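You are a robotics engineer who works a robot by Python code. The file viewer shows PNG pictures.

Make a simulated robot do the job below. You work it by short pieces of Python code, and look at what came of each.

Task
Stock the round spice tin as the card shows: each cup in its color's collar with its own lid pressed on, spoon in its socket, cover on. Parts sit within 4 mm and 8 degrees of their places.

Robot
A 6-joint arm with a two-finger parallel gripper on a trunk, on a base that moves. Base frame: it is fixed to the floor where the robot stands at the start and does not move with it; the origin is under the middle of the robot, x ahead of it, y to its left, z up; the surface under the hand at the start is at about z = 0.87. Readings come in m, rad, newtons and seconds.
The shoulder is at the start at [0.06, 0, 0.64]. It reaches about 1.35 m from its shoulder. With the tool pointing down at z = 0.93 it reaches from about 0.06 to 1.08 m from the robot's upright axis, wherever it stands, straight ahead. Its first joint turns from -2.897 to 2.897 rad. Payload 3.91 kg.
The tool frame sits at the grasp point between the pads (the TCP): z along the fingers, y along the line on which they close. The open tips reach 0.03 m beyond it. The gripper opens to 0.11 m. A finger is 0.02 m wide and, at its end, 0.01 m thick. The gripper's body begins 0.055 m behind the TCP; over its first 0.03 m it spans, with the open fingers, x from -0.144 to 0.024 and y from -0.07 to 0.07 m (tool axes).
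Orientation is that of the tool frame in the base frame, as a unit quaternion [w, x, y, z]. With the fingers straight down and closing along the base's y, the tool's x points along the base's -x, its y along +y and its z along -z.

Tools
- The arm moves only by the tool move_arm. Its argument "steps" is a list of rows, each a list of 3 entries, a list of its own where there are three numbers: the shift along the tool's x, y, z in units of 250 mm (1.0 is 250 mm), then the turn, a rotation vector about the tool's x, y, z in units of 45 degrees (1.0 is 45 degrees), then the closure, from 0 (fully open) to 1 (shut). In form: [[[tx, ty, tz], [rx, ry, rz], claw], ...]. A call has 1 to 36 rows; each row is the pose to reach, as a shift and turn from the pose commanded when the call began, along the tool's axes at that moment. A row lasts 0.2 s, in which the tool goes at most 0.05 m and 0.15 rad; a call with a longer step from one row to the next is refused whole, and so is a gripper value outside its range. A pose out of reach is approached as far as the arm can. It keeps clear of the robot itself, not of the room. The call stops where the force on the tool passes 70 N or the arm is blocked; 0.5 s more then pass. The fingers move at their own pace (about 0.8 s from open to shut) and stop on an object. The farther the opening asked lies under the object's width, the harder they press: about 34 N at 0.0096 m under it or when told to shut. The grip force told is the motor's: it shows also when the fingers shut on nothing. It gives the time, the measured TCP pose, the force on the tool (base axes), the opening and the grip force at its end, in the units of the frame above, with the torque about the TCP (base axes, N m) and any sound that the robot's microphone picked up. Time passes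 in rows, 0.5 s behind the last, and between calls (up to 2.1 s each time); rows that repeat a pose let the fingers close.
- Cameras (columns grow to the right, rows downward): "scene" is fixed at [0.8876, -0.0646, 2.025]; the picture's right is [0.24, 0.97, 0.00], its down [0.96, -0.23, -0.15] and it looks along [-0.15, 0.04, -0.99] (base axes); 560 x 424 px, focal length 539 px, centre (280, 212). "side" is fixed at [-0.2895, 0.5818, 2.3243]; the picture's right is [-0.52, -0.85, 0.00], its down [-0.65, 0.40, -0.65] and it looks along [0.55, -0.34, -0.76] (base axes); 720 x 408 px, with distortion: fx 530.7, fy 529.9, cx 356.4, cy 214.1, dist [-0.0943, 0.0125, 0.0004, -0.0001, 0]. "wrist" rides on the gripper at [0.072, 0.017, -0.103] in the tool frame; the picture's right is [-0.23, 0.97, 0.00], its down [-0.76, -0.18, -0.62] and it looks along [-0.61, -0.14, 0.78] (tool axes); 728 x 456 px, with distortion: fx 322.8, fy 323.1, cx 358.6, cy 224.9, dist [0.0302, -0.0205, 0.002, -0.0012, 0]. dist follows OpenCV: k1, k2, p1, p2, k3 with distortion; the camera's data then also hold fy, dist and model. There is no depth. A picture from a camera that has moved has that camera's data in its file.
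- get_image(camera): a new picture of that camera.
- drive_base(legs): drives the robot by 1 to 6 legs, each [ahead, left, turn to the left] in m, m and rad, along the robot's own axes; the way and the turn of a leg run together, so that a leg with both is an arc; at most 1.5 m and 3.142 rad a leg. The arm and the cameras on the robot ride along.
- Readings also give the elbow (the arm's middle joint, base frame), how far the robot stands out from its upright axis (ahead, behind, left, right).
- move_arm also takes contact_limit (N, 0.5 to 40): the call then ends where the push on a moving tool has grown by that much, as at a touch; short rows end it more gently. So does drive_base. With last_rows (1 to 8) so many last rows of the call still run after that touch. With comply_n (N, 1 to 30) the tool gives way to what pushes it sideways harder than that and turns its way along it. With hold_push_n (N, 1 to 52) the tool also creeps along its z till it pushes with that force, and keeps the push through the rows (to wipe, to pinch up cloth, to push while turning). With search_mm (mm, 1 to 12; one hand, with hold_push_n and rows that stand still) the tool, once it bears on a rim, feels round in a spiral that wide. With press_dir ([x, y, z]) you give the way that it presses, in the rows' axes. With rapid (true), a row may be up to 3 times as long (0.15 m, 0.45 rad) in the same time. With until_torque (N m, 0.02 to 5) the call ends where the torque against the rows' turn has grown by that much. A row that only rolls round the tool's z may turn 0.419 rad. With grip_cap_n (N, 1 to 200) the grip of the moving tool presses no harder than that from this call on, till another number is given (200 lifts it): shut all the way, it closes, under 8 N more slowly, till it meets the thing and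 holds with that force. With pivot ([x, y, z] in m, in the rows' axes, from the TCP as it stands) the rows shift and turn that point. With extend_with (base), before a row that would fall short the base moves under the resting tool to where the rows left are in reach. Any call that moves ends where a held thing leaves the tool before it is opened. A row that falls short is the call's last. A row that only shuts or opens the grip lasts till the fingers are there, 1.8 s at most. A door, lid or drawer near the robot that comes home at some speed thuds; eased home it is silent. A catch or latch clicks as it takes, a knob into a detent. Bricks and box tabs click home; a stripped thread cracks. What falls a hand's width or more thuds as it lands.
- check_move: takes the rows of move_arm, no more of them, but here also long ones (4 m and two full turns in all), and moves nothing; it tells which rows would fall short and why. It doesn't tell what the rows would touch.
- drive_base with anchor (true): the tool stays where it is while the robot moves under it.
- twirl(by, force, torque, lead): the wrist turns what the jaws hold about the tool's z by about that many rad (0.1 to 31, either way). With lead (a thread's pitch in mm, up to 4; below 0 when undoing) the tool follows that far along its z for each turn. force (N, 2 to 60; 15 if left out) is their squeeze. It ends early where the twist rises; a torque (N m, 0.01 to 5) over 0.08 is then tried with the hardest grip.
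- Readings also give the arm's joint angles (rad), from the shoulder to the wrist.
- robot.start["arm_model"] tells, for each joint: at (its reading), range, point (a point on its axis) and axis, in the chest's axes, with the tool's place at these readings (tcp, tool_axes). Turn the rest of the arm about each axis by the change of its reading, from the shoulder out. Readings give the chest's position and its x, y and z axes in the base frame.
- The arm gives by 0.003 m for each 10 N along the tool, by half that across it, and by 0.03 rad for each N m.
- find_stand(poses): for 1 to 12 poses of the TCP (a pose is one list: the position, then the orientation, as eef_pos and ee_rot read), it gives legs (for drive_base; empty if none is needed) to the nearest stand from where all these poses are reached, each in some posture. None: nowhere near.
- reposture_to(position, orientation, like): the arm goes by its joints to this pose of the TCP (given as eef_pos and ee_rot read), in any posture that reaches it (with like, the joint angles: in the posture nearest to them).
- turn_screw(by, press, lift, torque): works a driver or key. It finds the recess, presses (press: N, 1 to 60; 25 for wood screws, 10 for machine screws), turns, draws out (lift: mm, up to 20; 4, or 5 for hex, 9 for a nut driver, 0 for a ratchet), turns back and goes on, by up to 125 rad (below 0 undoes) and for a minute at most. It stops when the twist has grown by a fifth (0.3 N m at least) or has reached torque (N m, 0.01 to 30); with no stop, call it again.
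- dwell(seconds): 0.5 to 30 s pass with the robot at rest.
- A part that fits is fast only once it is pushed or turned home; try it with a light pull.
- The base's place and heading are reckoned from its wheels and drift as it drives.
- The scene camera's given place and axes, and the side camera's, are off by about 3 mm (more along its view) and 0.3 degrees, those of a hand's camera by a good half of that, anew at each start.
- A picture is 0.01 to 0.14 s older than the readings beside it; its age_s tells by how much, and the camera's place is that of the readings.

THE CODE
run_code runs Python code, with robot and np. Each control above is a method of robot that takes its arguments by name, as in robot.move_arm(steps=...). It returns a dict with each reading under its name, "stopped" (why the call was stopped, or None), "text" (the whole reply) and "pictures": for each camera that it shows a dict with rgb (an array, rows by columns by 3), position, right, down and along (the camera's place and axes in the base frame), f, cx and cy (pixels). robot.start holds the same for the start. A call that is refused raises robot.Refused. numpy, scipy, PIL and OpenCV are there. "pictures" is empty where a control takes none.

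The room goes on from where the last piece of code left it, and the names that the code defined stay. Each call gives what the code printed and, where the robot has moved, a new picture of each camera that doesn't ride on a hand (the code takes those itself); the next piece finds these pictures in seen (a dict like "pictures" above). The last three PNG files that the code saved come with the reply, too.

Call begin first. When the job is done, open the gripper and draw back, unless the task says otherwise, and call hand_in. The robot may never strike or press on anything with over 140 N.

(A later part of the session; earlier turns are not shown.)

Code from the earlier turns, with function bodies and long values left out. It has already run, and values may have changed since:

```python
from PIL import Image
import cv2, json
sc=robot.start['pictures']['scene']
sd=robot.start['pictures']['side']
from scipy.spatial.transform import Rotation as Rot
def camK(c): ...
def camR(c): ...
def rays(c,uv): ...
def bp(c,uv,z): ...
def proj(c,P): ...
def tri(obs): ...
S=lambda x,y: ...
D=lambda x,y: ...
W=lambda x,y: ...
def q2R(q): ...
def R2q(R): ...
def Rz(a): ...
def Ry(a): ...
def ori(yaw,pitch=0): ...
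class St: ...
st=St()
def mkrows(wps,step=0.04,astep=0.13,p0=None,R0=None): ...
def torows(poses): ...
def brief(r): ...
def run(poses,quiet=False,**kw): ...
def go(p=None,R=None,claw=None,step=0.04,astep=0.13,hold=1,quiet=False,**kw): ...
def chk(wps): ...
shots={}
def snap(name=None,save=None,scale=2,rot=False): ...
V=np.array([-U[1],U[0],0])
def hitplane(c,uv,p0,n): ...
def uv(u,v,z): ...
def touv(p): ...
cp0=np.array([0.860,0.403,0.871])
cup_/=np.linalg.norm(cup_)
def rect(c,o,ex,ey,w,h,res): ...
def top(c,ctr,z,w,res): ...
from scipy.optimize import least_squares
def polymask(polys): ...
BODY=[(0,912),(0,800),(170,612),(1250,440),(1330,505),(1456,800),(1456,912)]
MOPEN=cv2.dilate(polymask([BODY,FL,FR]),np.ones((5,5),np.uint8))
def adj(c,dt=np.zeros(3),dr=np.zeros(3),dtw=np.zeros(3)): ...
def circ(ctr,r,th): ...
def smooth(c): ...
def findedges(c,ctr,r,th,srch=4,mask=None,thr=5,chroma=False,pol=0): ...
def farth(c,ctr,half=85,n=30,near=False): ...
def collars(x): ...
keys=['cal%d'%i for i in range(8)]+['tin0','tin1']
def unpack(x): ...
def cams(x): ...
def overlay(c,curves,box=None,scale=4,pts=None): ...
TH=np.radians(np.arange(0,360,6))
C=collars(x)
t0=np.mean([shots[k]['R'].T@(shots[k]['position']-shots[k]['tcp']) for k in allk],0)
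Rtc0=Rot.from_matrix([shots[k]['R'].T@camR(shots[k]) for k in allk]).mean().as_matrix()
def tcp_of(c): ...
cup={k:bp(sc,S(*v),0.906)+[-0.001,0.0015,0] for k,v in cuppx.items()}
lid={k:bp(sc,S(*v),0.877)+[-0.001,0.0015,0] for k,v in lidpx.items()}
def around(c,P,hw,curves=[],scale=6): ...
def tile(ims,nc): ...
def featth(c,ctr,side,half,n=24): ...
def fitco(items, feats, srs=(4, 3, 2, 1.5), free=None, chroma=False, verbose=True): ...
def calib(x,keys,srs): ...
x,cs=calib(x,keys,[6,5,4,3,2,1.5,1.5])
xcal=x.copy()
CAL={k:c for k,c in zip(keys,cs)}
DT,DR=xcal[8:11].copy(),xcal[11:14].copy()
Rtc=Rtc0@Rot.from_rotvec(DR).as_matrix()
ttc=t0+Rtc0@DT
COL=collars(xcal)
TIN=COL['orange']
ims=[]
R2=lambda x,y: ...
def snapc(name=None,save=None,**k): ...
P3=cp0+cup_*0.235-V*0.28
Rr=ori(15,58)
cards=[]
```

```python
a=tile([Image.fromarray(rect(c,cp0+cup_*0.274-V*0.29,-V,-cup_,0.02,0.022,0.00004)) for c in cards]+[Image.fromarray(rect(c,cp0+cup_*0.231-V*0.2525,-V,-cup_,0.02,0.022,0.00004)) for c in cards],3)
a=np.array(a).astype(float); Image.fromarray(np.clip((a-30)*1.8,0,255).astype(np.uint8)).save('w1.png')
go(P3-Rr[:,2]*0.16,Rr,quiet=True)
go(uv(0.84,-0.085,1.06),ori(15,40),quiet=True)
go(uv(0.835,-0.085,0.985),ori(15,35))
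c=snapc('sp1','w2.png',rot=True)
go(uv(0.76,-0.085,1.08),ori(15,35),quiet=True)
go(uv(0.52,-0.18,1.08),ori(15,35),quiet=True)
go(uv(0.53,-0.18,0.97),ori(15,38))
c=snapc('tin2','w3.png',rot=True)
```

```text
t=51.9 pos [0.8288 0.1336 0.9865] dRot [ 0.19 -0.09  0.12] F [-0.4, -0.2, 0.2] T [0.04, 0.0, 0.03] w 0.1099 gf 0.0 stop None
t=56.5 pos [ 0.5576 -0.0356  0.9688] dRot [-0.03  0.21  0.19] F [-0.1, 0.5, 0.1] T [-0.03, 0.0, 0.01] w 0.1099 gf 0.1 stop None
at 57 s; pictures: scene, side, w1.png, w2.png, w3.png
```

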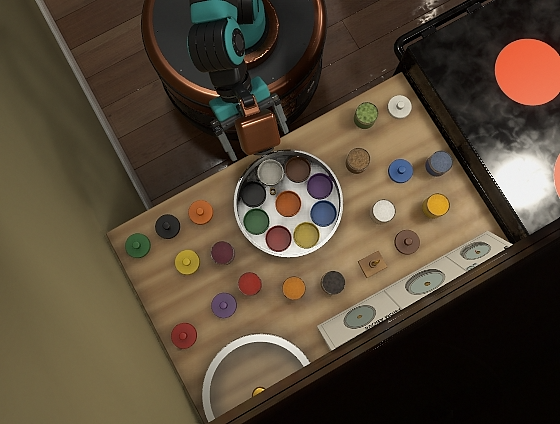

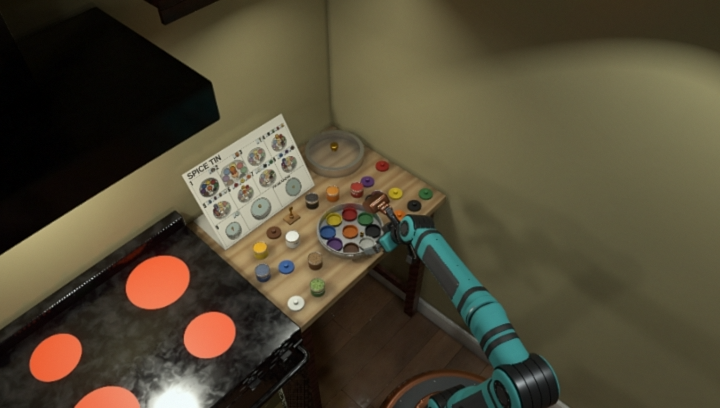

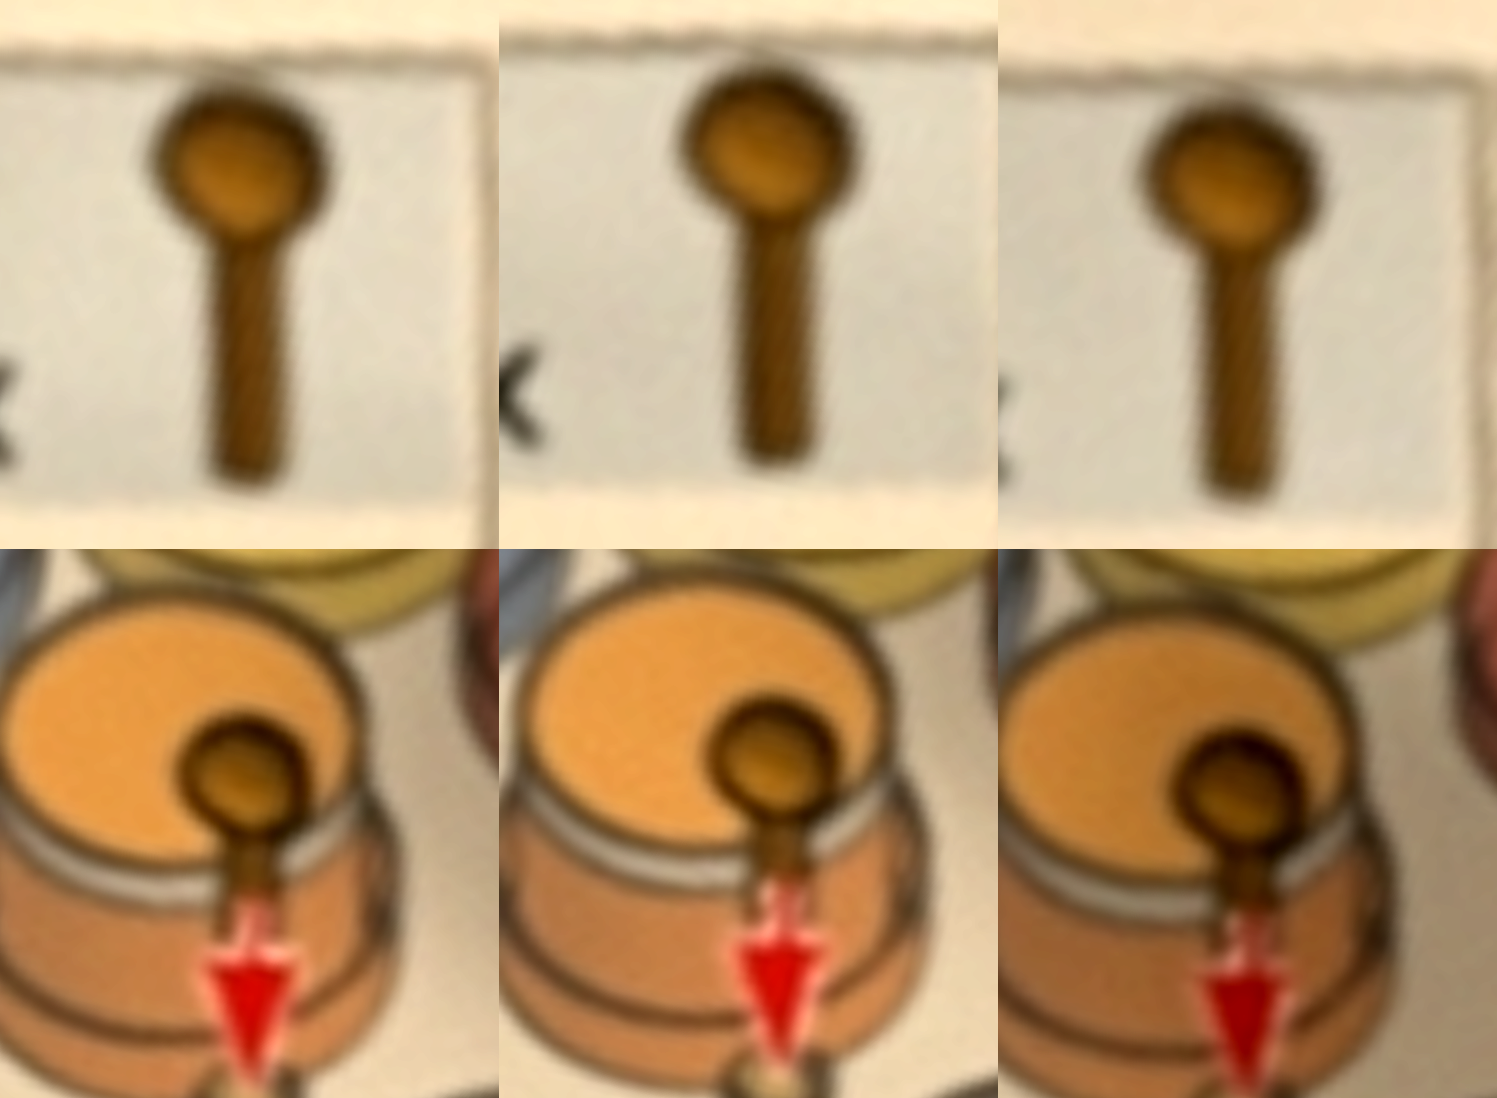

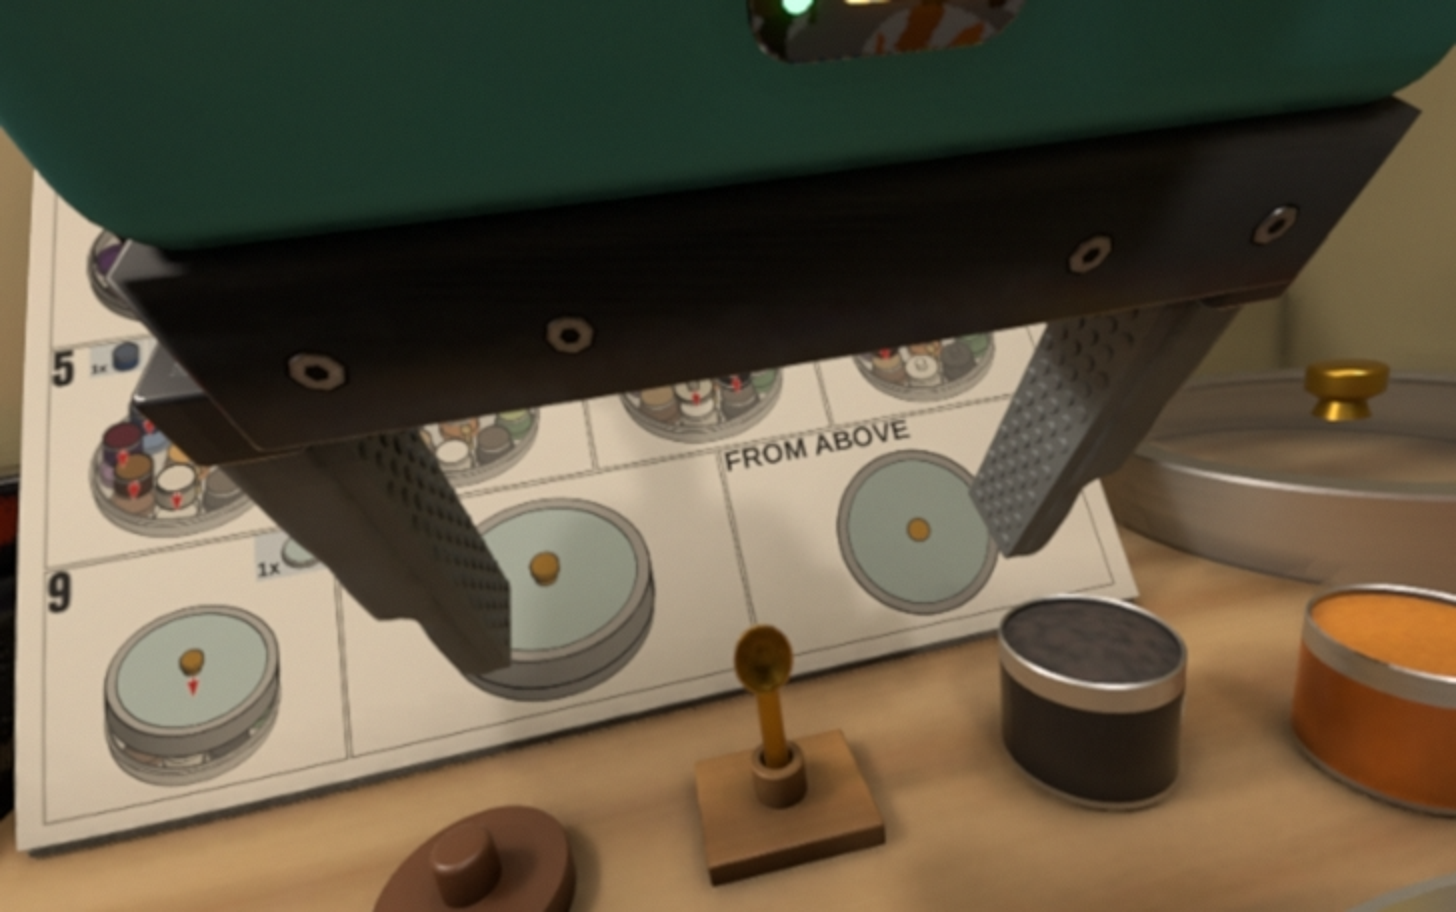

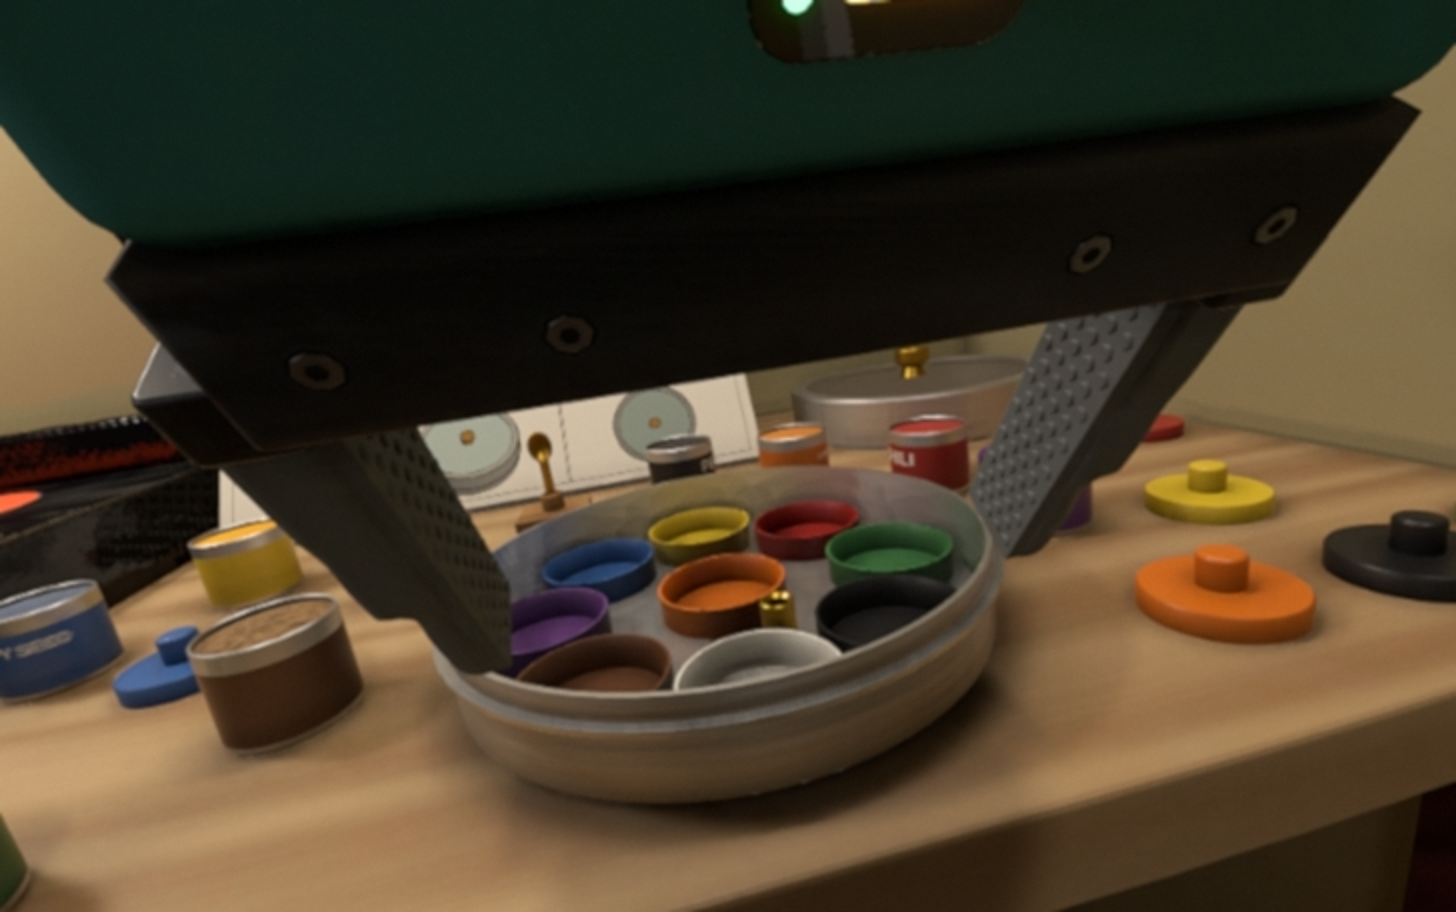

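```python
c=shots['tin2']
cv=[(circ(np.r_[TIN[:2],0.906],0.1125,TH),'cyan'),(circ(np.r_[TIN[:2],0.897],0.117,TH),'magenta'),(circ(np.r_[TIN[:2],0.871],0.117,TH),'yellow')]+[(circ(COL[k],0.0278,TH),'lime') for k in ['orange','white']]
overlay(c,cv,(210,40,530,240),5).rotate(180).save('w1.png')
# intersect the far and near rim of this low view with the known centre
for r_ in [0.110,0.111,0.112,0.113,0.114]:
    out=[]
    for px in [R2(790,466),R2(700,692)]:
        v=rays(c,px)[0]; o=c['position']-TIN; a=v[:2]@v[:2]; b=2*o[:2]@v[:2]; cc=o[:2]@o[:2]-r_**2
        ts=(-b+np.array([1,-1])*np.sqrt(b*b-4*a*cc))/(2*a); out.append(c['position'][2]+ts[len(out)]*v[2])
    print(r_,np.array(out))
```

```text
0.11 [0.9085 0.9045]
0.111 [0.9082 0.9051]
0.112 [0.9079 0.9058]
0.113 [0.9076 0.9064]
0.114 [0.9074 0.9071]
at 57 s; pictures: w1.png
```

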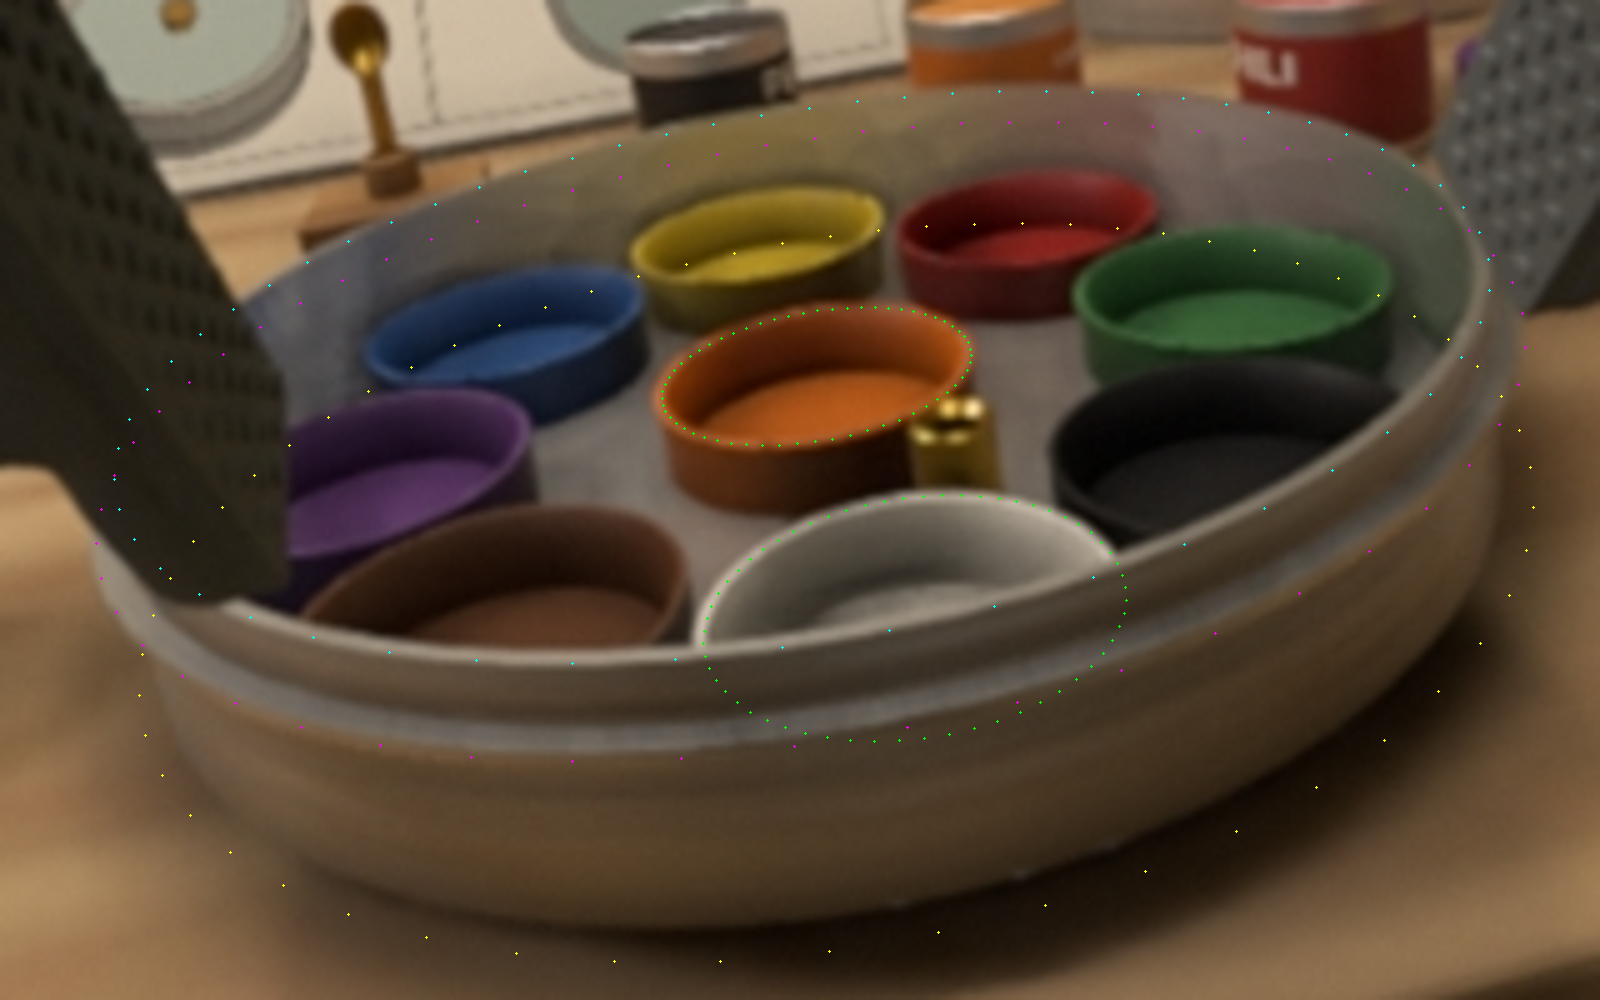

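```python
CT=dict(position=ttc,right=Rtc[:,0],down=Rtc[:,1],along=Rtc[:,2],f=322.8,fy=323.1,cx=358.6,cy=224.9,dist=shots['cal0']['dist'])
for px,y in [((946,246),0.055),((946,326),0.055),((452,356),-0.055),((486,418),-0.055)]:
    print(hitplane(CT,W(*px),[0,y,0],np.array([0,1.,0])))
def cl(w): return float(np.clip(1-w/0.11,0,1))
go(uv(0.53,-0.18,1.05),ori(15,20),quiet=True)
go(uv(0.70,-0.0,1.05),ori(15,0),quiet=True)
fs=uv(0.665,0.085,0)
go(fs+[0,0,1.0],ori(15),claw=cl(0.02),hold=4)
c=snapc('f20','w1.png')
```

```text
[0.0127 0.055  0.0218]
[-0.0057  0.055   0.0222]
[ 0.01   -0.055   0.0259]
[-0.0077 -0.055   0.0254]
t=62.5 pos [0.6192 0.2498 0.9974] dRot [ 0.13 -0.1   0.17] F [-0.4, -0.2, -0.6] T [0.0, -0.03, -0.02] w 0.0197 gf 0.1 stop None
at 62 s; pictures: scene, side, w1.png
```

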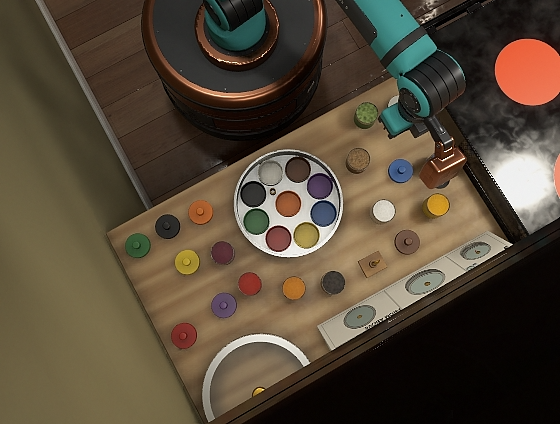

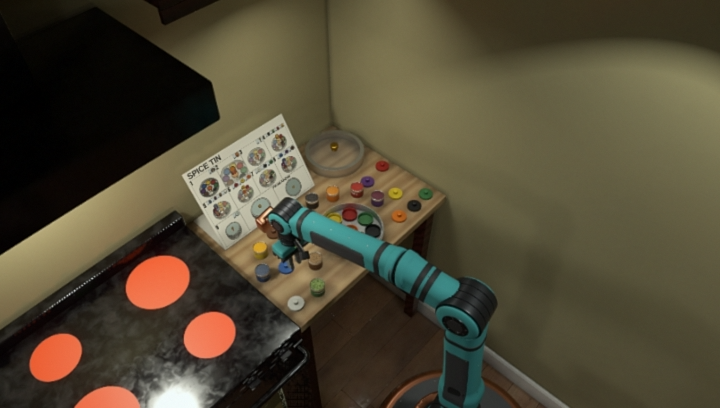

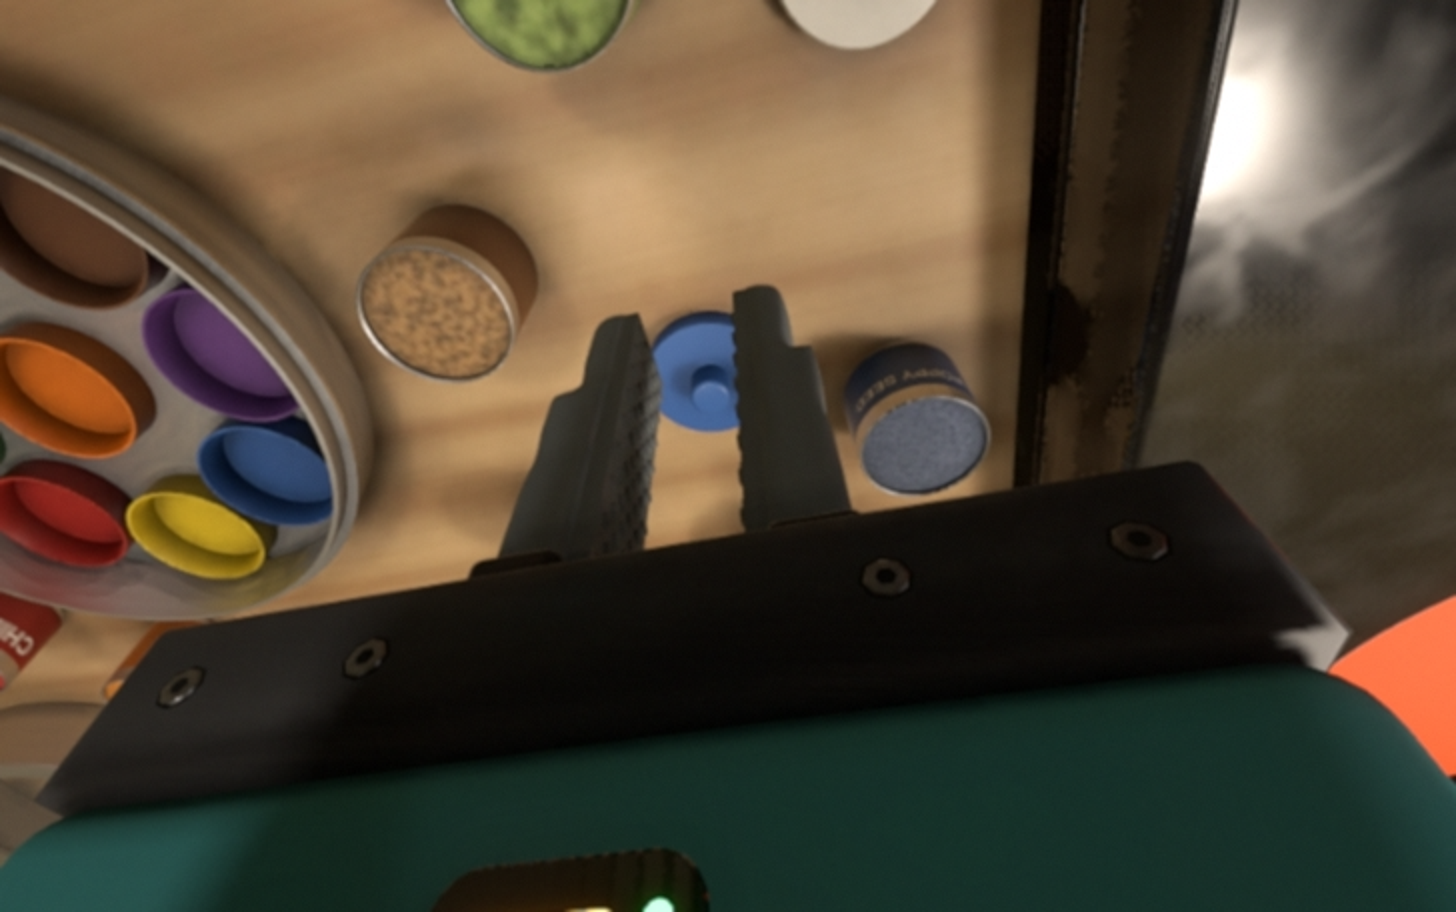

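```python
def shifted(c,d): e=dict(c); e['position']=np.array(c['position'])+d; return e
print(tri([(CT,W(946,246)),(shifted(CT,np.array([0,0.0451,0])),W(733,292))]))
print(tri([(CT,W(452,356)),(shifted(CT,np.array([0,-0.0451,0])),W(638,315))]))
go(fs+[0,0,0.915],hold=2)
r=go(fs+[0,0,0.888],step=0.002,hold=0,contact_limit=3)
print(r['text'])
c=snapc('touch'); print(c['tcpf'])
go(st.p+[0,0,0.01],hold=2)
go(fs+[0,0,1.02],claw=0)
```

```text
(array([0.0106, 0.0563, 0.0265]), [array([-0. , -0.1]), array([0. , 0.1])])
(array([ 0.0094, -0.0559,  0.0274]), [array([-0.1, -0.3]), array([0.1, 0.3])])
t=63.5 pos [0.62   0.252  0.9145] dRot [0.11 0.01 0.17] F [0.5, 0.2, -0.1] T [0.03, 0.01, -0.02] w 0.0197 gf 0.0 stop None
t=65.2 pos [0.6216 0.2499 0.909 ] dRot [0. 0. 0.] F [-0.3, 0.0, 0.8] T [0.02, -0.04, 0.02] w 0.0197 gf 0.0 stop stopped in row 6: the force on the tool changed by as much as was asked; the commanded pose now lies on the row's line, as far along as the tool got
time_s: 65.2
eef_pos: [0.6216, 0.2499, 0.909]
ee_rot: [0.001, -0.132, 0.991, 0.001]
force: [-0.3, 0.0, 0.8]
wrist_torque: [0.02, -0.04, 0.02]
grip_width: 0.0197
grip_force: 0.0
joint angles: [-0.422, 0.045, 0.0, 1.817, 0.002, 1.274, 0.155]
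elbow: [0.1283, 0.0287, 1.2296]
joints allow a turn about the tool's z of: [2.793, -3.142]
robot x, y, heading: [-0.0002, 0.0012, -0.003]
stands out: [0.774, 0.305, 0.316, 0.305]
chest position: [0.0621, 0.0008, 0.64]
chest axes: [[1.0, 0.0, -0.003], [0.0, 1.0, -0.0009], [0.003, 0.0009, 1.0]]
stopped in row 6: the force on the tool changed by as much as was asked; the commanded pose now lies on the row's line, as far along as the tool got
[0.6208 0.2507 0.9091]
t=65.8 pos [0.6189 0.2524 0.9197] dRot [0. 0. 0.] F [0.2, 0.3, 0.2] T [0.03, -0.01, 0.01] w 0.0197 gf 0.0 stop None
t=67.0 pos [0.6217 0.2546 1.0225] dRot [-0.13  0.1   0.  ] F [0.0, -0.1, -0.2] T [0.03, 0.02, 0.01] w 0.1103 gf 0.1 stop None
at 67 s; pictures: scene, side
```

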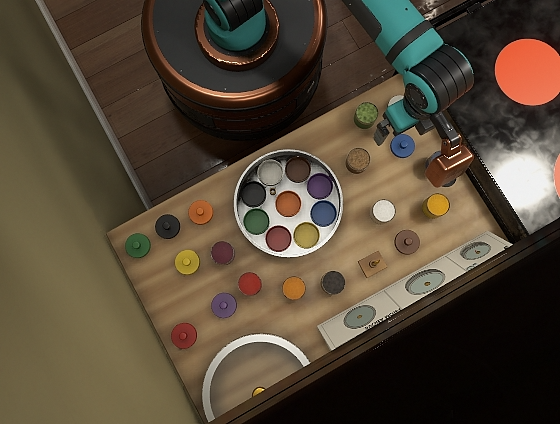

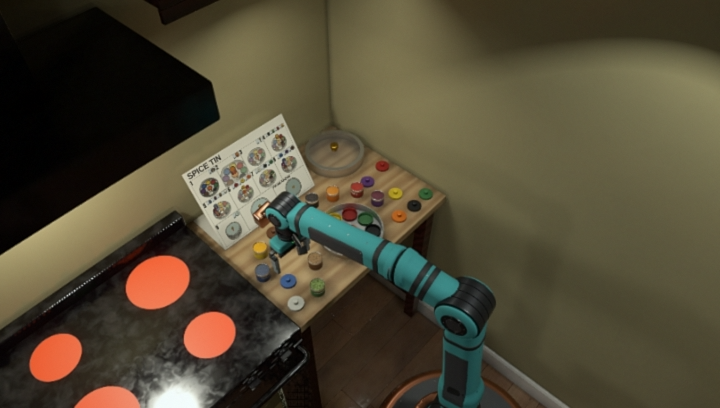

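```python
Image.fromarray(shots['touch']['rgb']).resize((1456,912),Image.BICUBIC).save('w1.png')
c=snapc('after','w2.png')
Image.fromarray(seen['scene']['rgb']).crop((330,60,500,240)).resize((1020,1080),Image.BICUBIC).save('w3.png')
print(bp(seen['scene'],(402,146),0.881), lid['blue'], fs)
```

```text
[0.6372 0.2716 0.881 ] [0.6861 0.2568 0.8813] [0.6212 0.2521 0.    ]
at 67 s; pictures: w1.png, w2.png, w3.png
```

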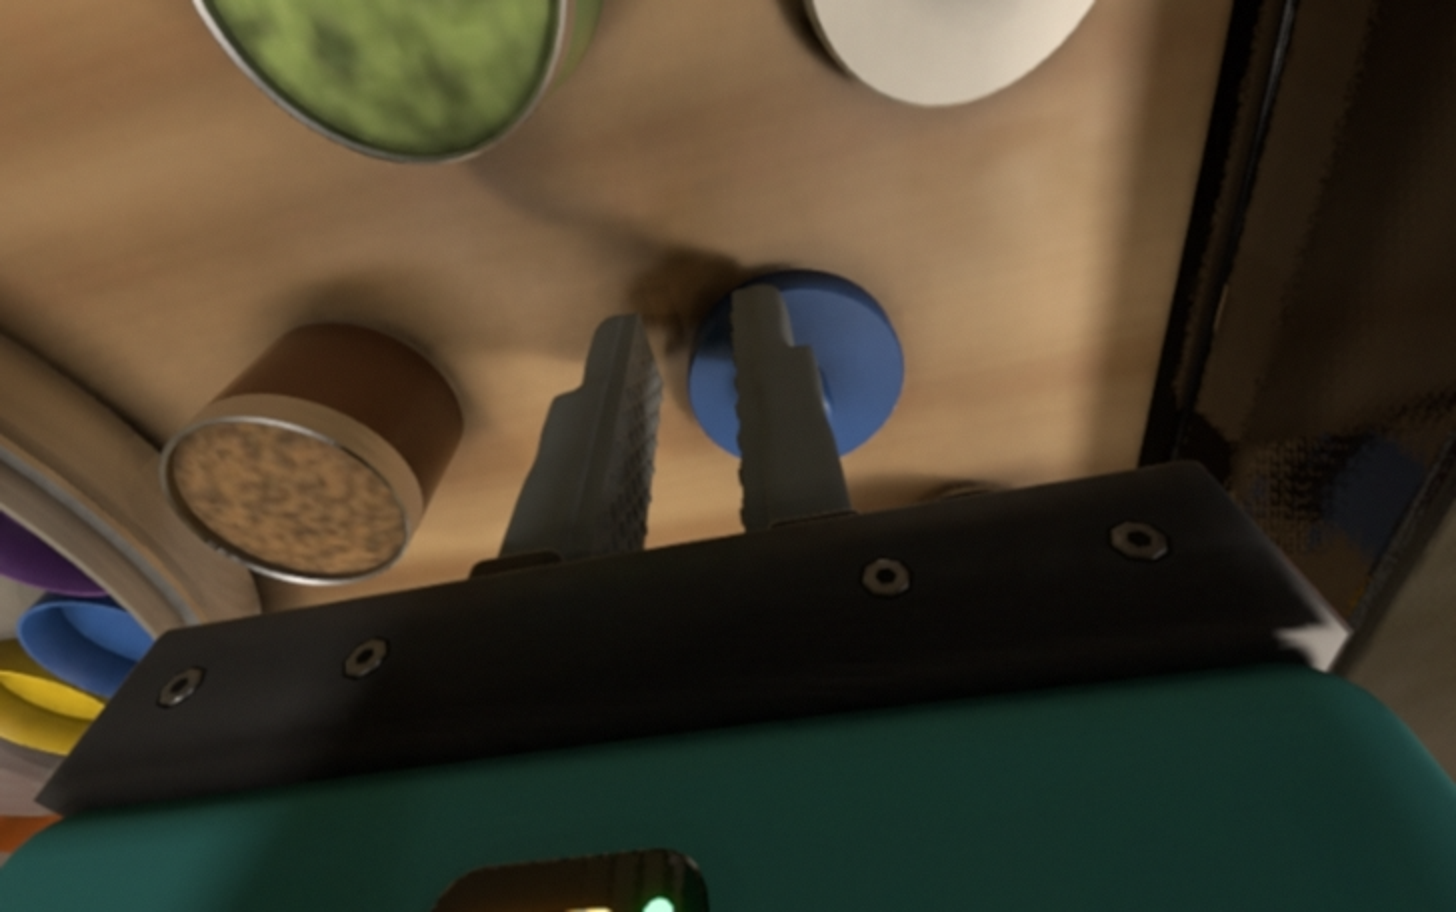

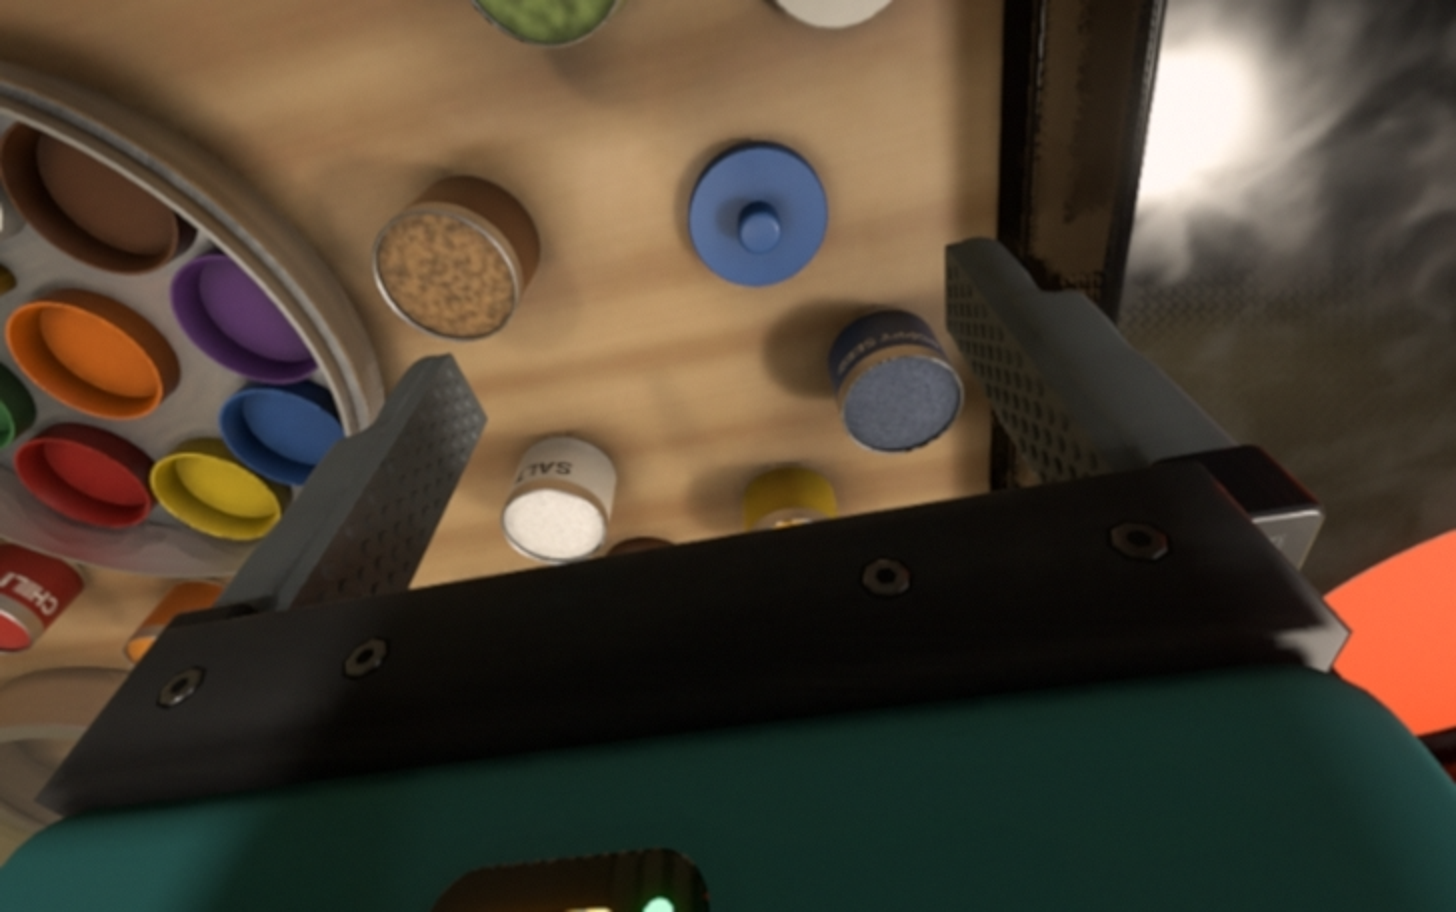

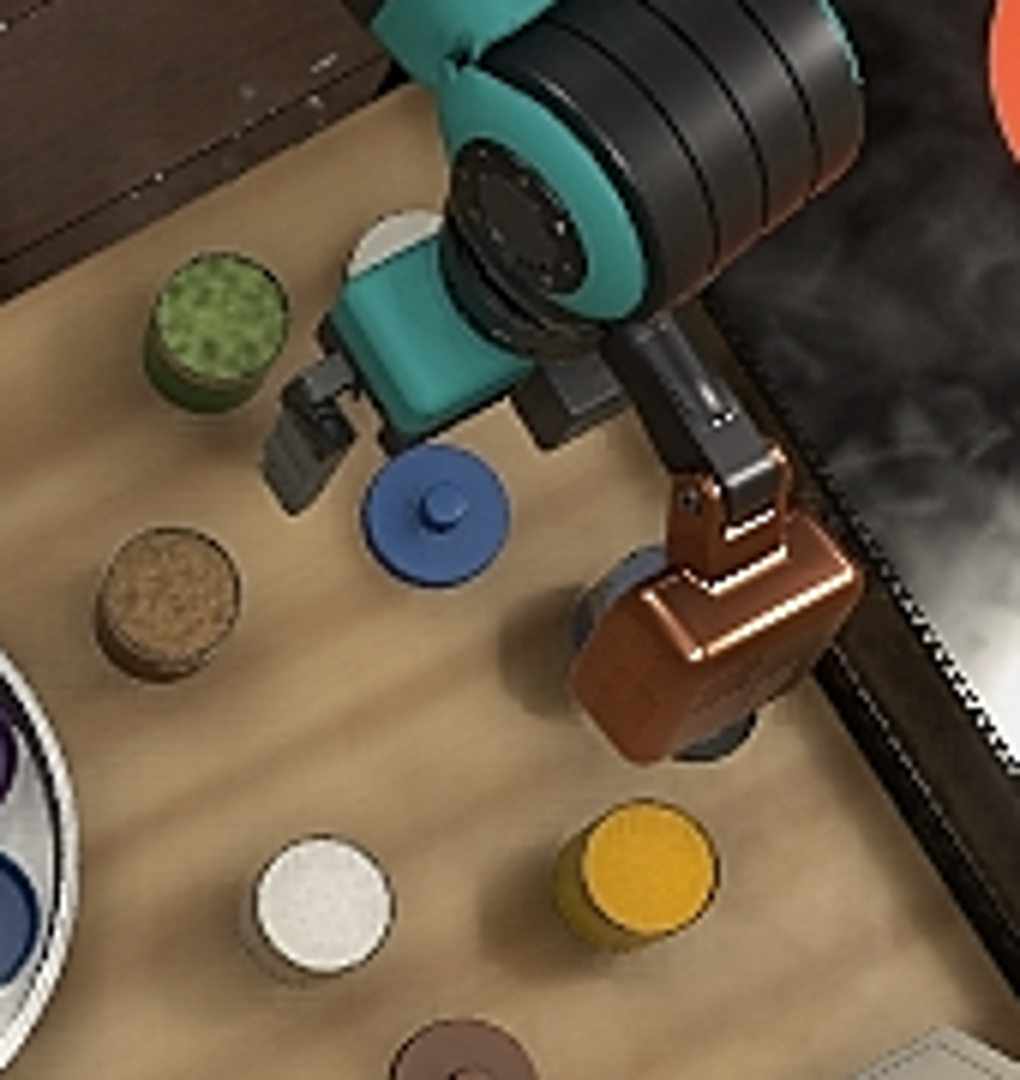

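```python
st.R=ori(15); st.p=fs+[-0.0004,0.0022,1.02]
TIP=0.0282
def run(poses,quiet=False,**kw):
    r=None
    while poses:
        n=0
        while n<min(36,len(poses)) and np.linalg.norm(Rot.from_matrix(st.R.T@poses[n][1]).as_rotvec())<2.8: n+=1
        ch,poses=poses[:n],poses[n:]
        r=robot.move_arm(steps=torows(ch),**kw); st.last=r
        st.claw=ch[-1][2]
        if r['stopped']:
            m=np.array(r['eef_pos']); d=ch[-1][0]-st.p; L=np.linalg.norm(d)
            if np.allclose(ch[-1][1],st.R,atol=1e-6) and L>1e-5 and "row's line" in r['text']:
                st.p=st.p+d/L*np.clip((m-st.p)@d/L,0,L)
            else:
                st.p=m; st.R=q2R(r['ee_rot'])
            brief(r)
            if 'contact_limit' not in kw: raise RuntimeError(r['stopped'])
            return r
        st.p,st.R=ch[-1][0].copy(),ch[-1][1].copy()
    if not quiet: brief(r)
    return r
def hullmask(c,P,m=None,dil=0):
    m=np.zeros((456,728),np.uint8) if m is None else m
    q=np.round(proj(c,P)).astype(np.int32); h=cv2.convexHull(q); cv2.fillConvexPoly(m,h,1)
    if dil: cv2.polylines(m,[h],True,1,2*dil+1)
    return m
def gmask(w):
    m=polymask([BODY])
    for s in (1,-1):
        P=[[xx,s*(w/2-0.001+t),z] for xx in(-0.0105,0.0105) for z,tt in((0.0285,0.011),(0.005,0.018),(-0.055,0.025)) for t in (0,tt)]
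        hullmask(CT,np.array(P),m)
    return cv2.dilate(m,np.ones((5,5),np.uint8))
_snapc=snapc
def snapc(name=None,save=None,**k):
    d=_snapc(name,save,**k); d['mask']=gmask(d['w']); return d
def yawof(R): return np.degrees(np.arctan2(-R[1,0],-R[0,0]))
def scenefind(p,r,z):
    # refine a round thing's place in the newest scene picture (coarse check only)
    c=robot.get_image(camera='scene')['pictures']['scene']; return c,proj(c,np.r_[p[:2],z])
lid['blue']=np.array([0.637,0.272,0.8813])
go([0.75,0.05,1.05],ori(-30),claw=cl(0.075),quiet=True)
go(np.r_[cup['orange'][:2],1.05],ori(-75),quiet=True)
go(np.r_[cup['orange'][:2],0.975],hold=2)
c=snapc('co0')
cf=[[0.0235,0.9123,'far',70,0],[0.0225,0.9125,'near',60,1],[0.024,0.9056,'near',65,0],[0.024,0.8745,'near',60,0]]
xy,F=fitco([(cup['orange'],[c])],cf,srs=(5,3,2,1.5),free=0.0003)
print(c['tcpf'],xy-c['tcpf'][:2])
im=overlay(c,[(circ(np.r_[xy[0],f[1]],f[0],featth(c,xy[0],g[2],90)),'cyan') for f,g in zip(F,cf)],(200,40,520,300),4); im.save('w1.png')
```

```text
t=72.6 pos [ 0.8785 -0.0286  0.9778] dRot [ 0.18 -0.14  0.21] F [-0.5, -0.4, -0.5] T [0.02, 0.02, 0.01] w 0.0749 gf 0.2 stop None
fit n 83 med 0.17 inl 0.93 xy [[0.8781, -0.0325]] F [[0.0229, 0.9119], [0.0232, 0.9125], [0.0227, 0.906], [0.0241, 0.8743]]
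[ 0.8778 -0.0284  0.9769] [[ 0.0003 -0.0041]]
at 73 s; pictures: scene, side, w1.png
```

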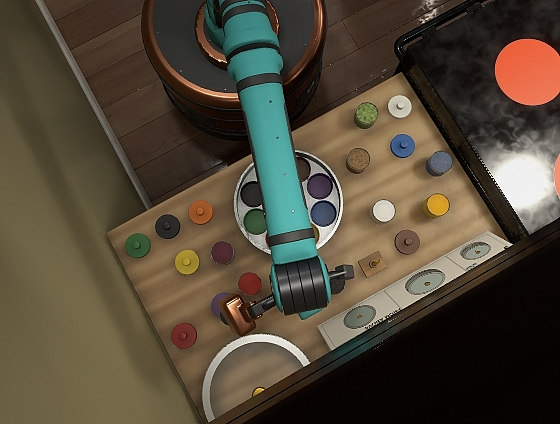

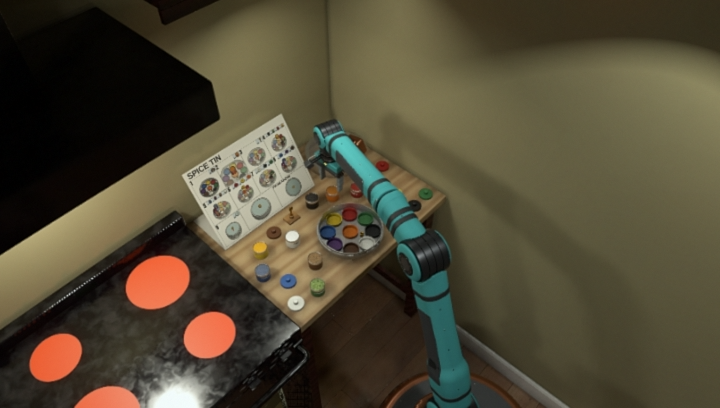

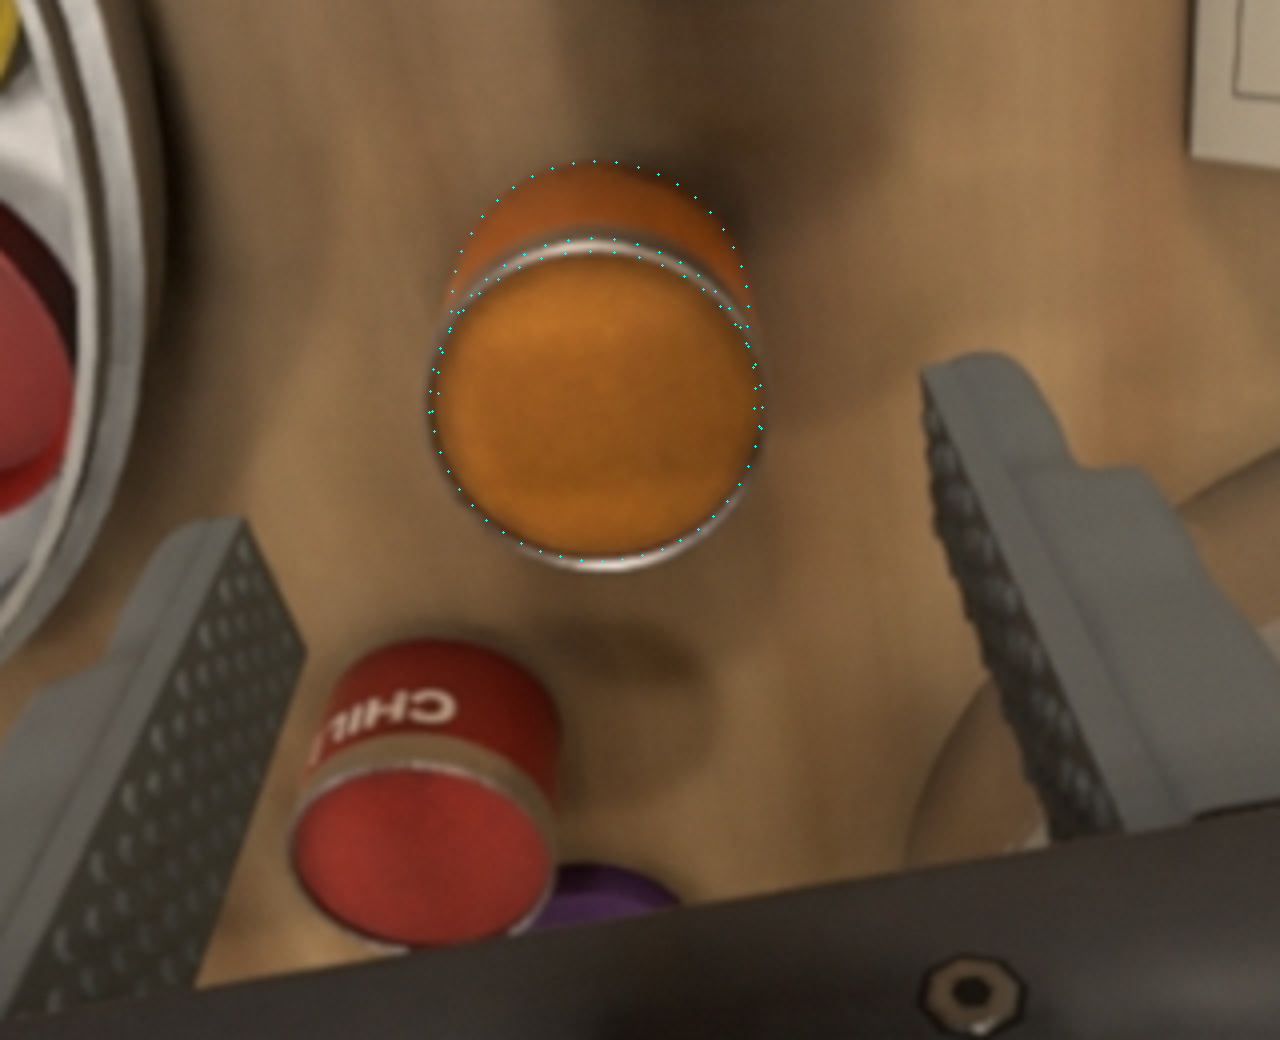

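```python
def fitring(c,p0,feats,srs=(4,2.5,1.5),freez=0.0,mask=None,vis=None,ret=False):
    # feats: (r,dz,side,half,pol); fits centre xyz (z with prior sigma freez)
    p=np.array(p0,float); z0=p[2]; mask=c['mask'] if mask is None else mask
    for sr in srs:
        obs=[]
        for f in feats:
            ctr=p+[0,0,f[1]]; th=featth(c,ctr,f[2],f[3],30)
            if vis is not None: th=th[vis(circ(ctr,f[0],th))]
            if len(th)<3: continue
            th,e,n=findedges(c,ctr,f[0],th,sr,mask,thr=3,pol=f[4])
            if len(th)>2: obs.append((f,th,e,n))
        def raw(v): return np.concatenate([((proj(c,circ(v+[0,0,f[1]],f[0],th))-e)*n).sum(1) for f,th,e,n in obs])
        def res(v):
            r=raw(v)/max(0.4,sr/4); return np.r_[np.sign(r)*np.sqrt(np.log1p(r*r)),(v[2]-z0)/max(freez,1e-6)]
        p=least_squares(res,p,x_scale=1e-3,max_nfev=30).x
    rr=raw(p); q=(len(rr),float((abs(rr)<0.7).mean()))
    return p,q
CUPF=[(0.0229,0,'all',0,1)]
def ringim(c,p,feats,hw=70,scale=4,extra=[]):
    return around(c,p,hw,[(circ(p+[0,0,f[1]],f[0],featth(c,p,f[2],f[3]) if f[2]!='all' else TH),'cyan') for f in feats]+extra,scale)
def resync(c): st.p=c['tcpf'].copy()
ZC=0.9122
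p,q=fitring(c,np.r_[xy[0],ZC],CUPF); print(p,q)
resync(c)
go(np.r_[p[:2],0.95],hold=1,quiet=True)
go(np.r_[p[:2],0.9045+TIP],step=0.01,hold=2)
c=snapc('co1'); p,q=fitring(c,p,CUPF); print(p,q,c['tcpf'],(p-c['tcpf'])*1000)
print(fitring(c,p,CUPF,freez=0.01))
ringim(c,p,CUPF,120,4).save('w1.png')
```

```text
[ 0.878  -0.0323  0.9122] (54, 0.7592592592592593)
t=74.2 pos [ 0.8782 -0.0345  0.9311] dRot [ 0.2  -0.3   0.21] F [-0.7, -0.4, -0.6] T [0.01, 0.0, -0.01] w 0.0749 gf 0.0 stop None
[ 0.8781 -0.0326  0.9122] (45, 0.7111111111111111) [ 0.8775 -0.0343  0.931 ] [  0.6229   1.6698 -18.7672]
(array([ 0.8778, -0.0319,  0.9137]), (48, 0.9166666666666666))
at 74 s; pictures: scene, side, w1.png
```

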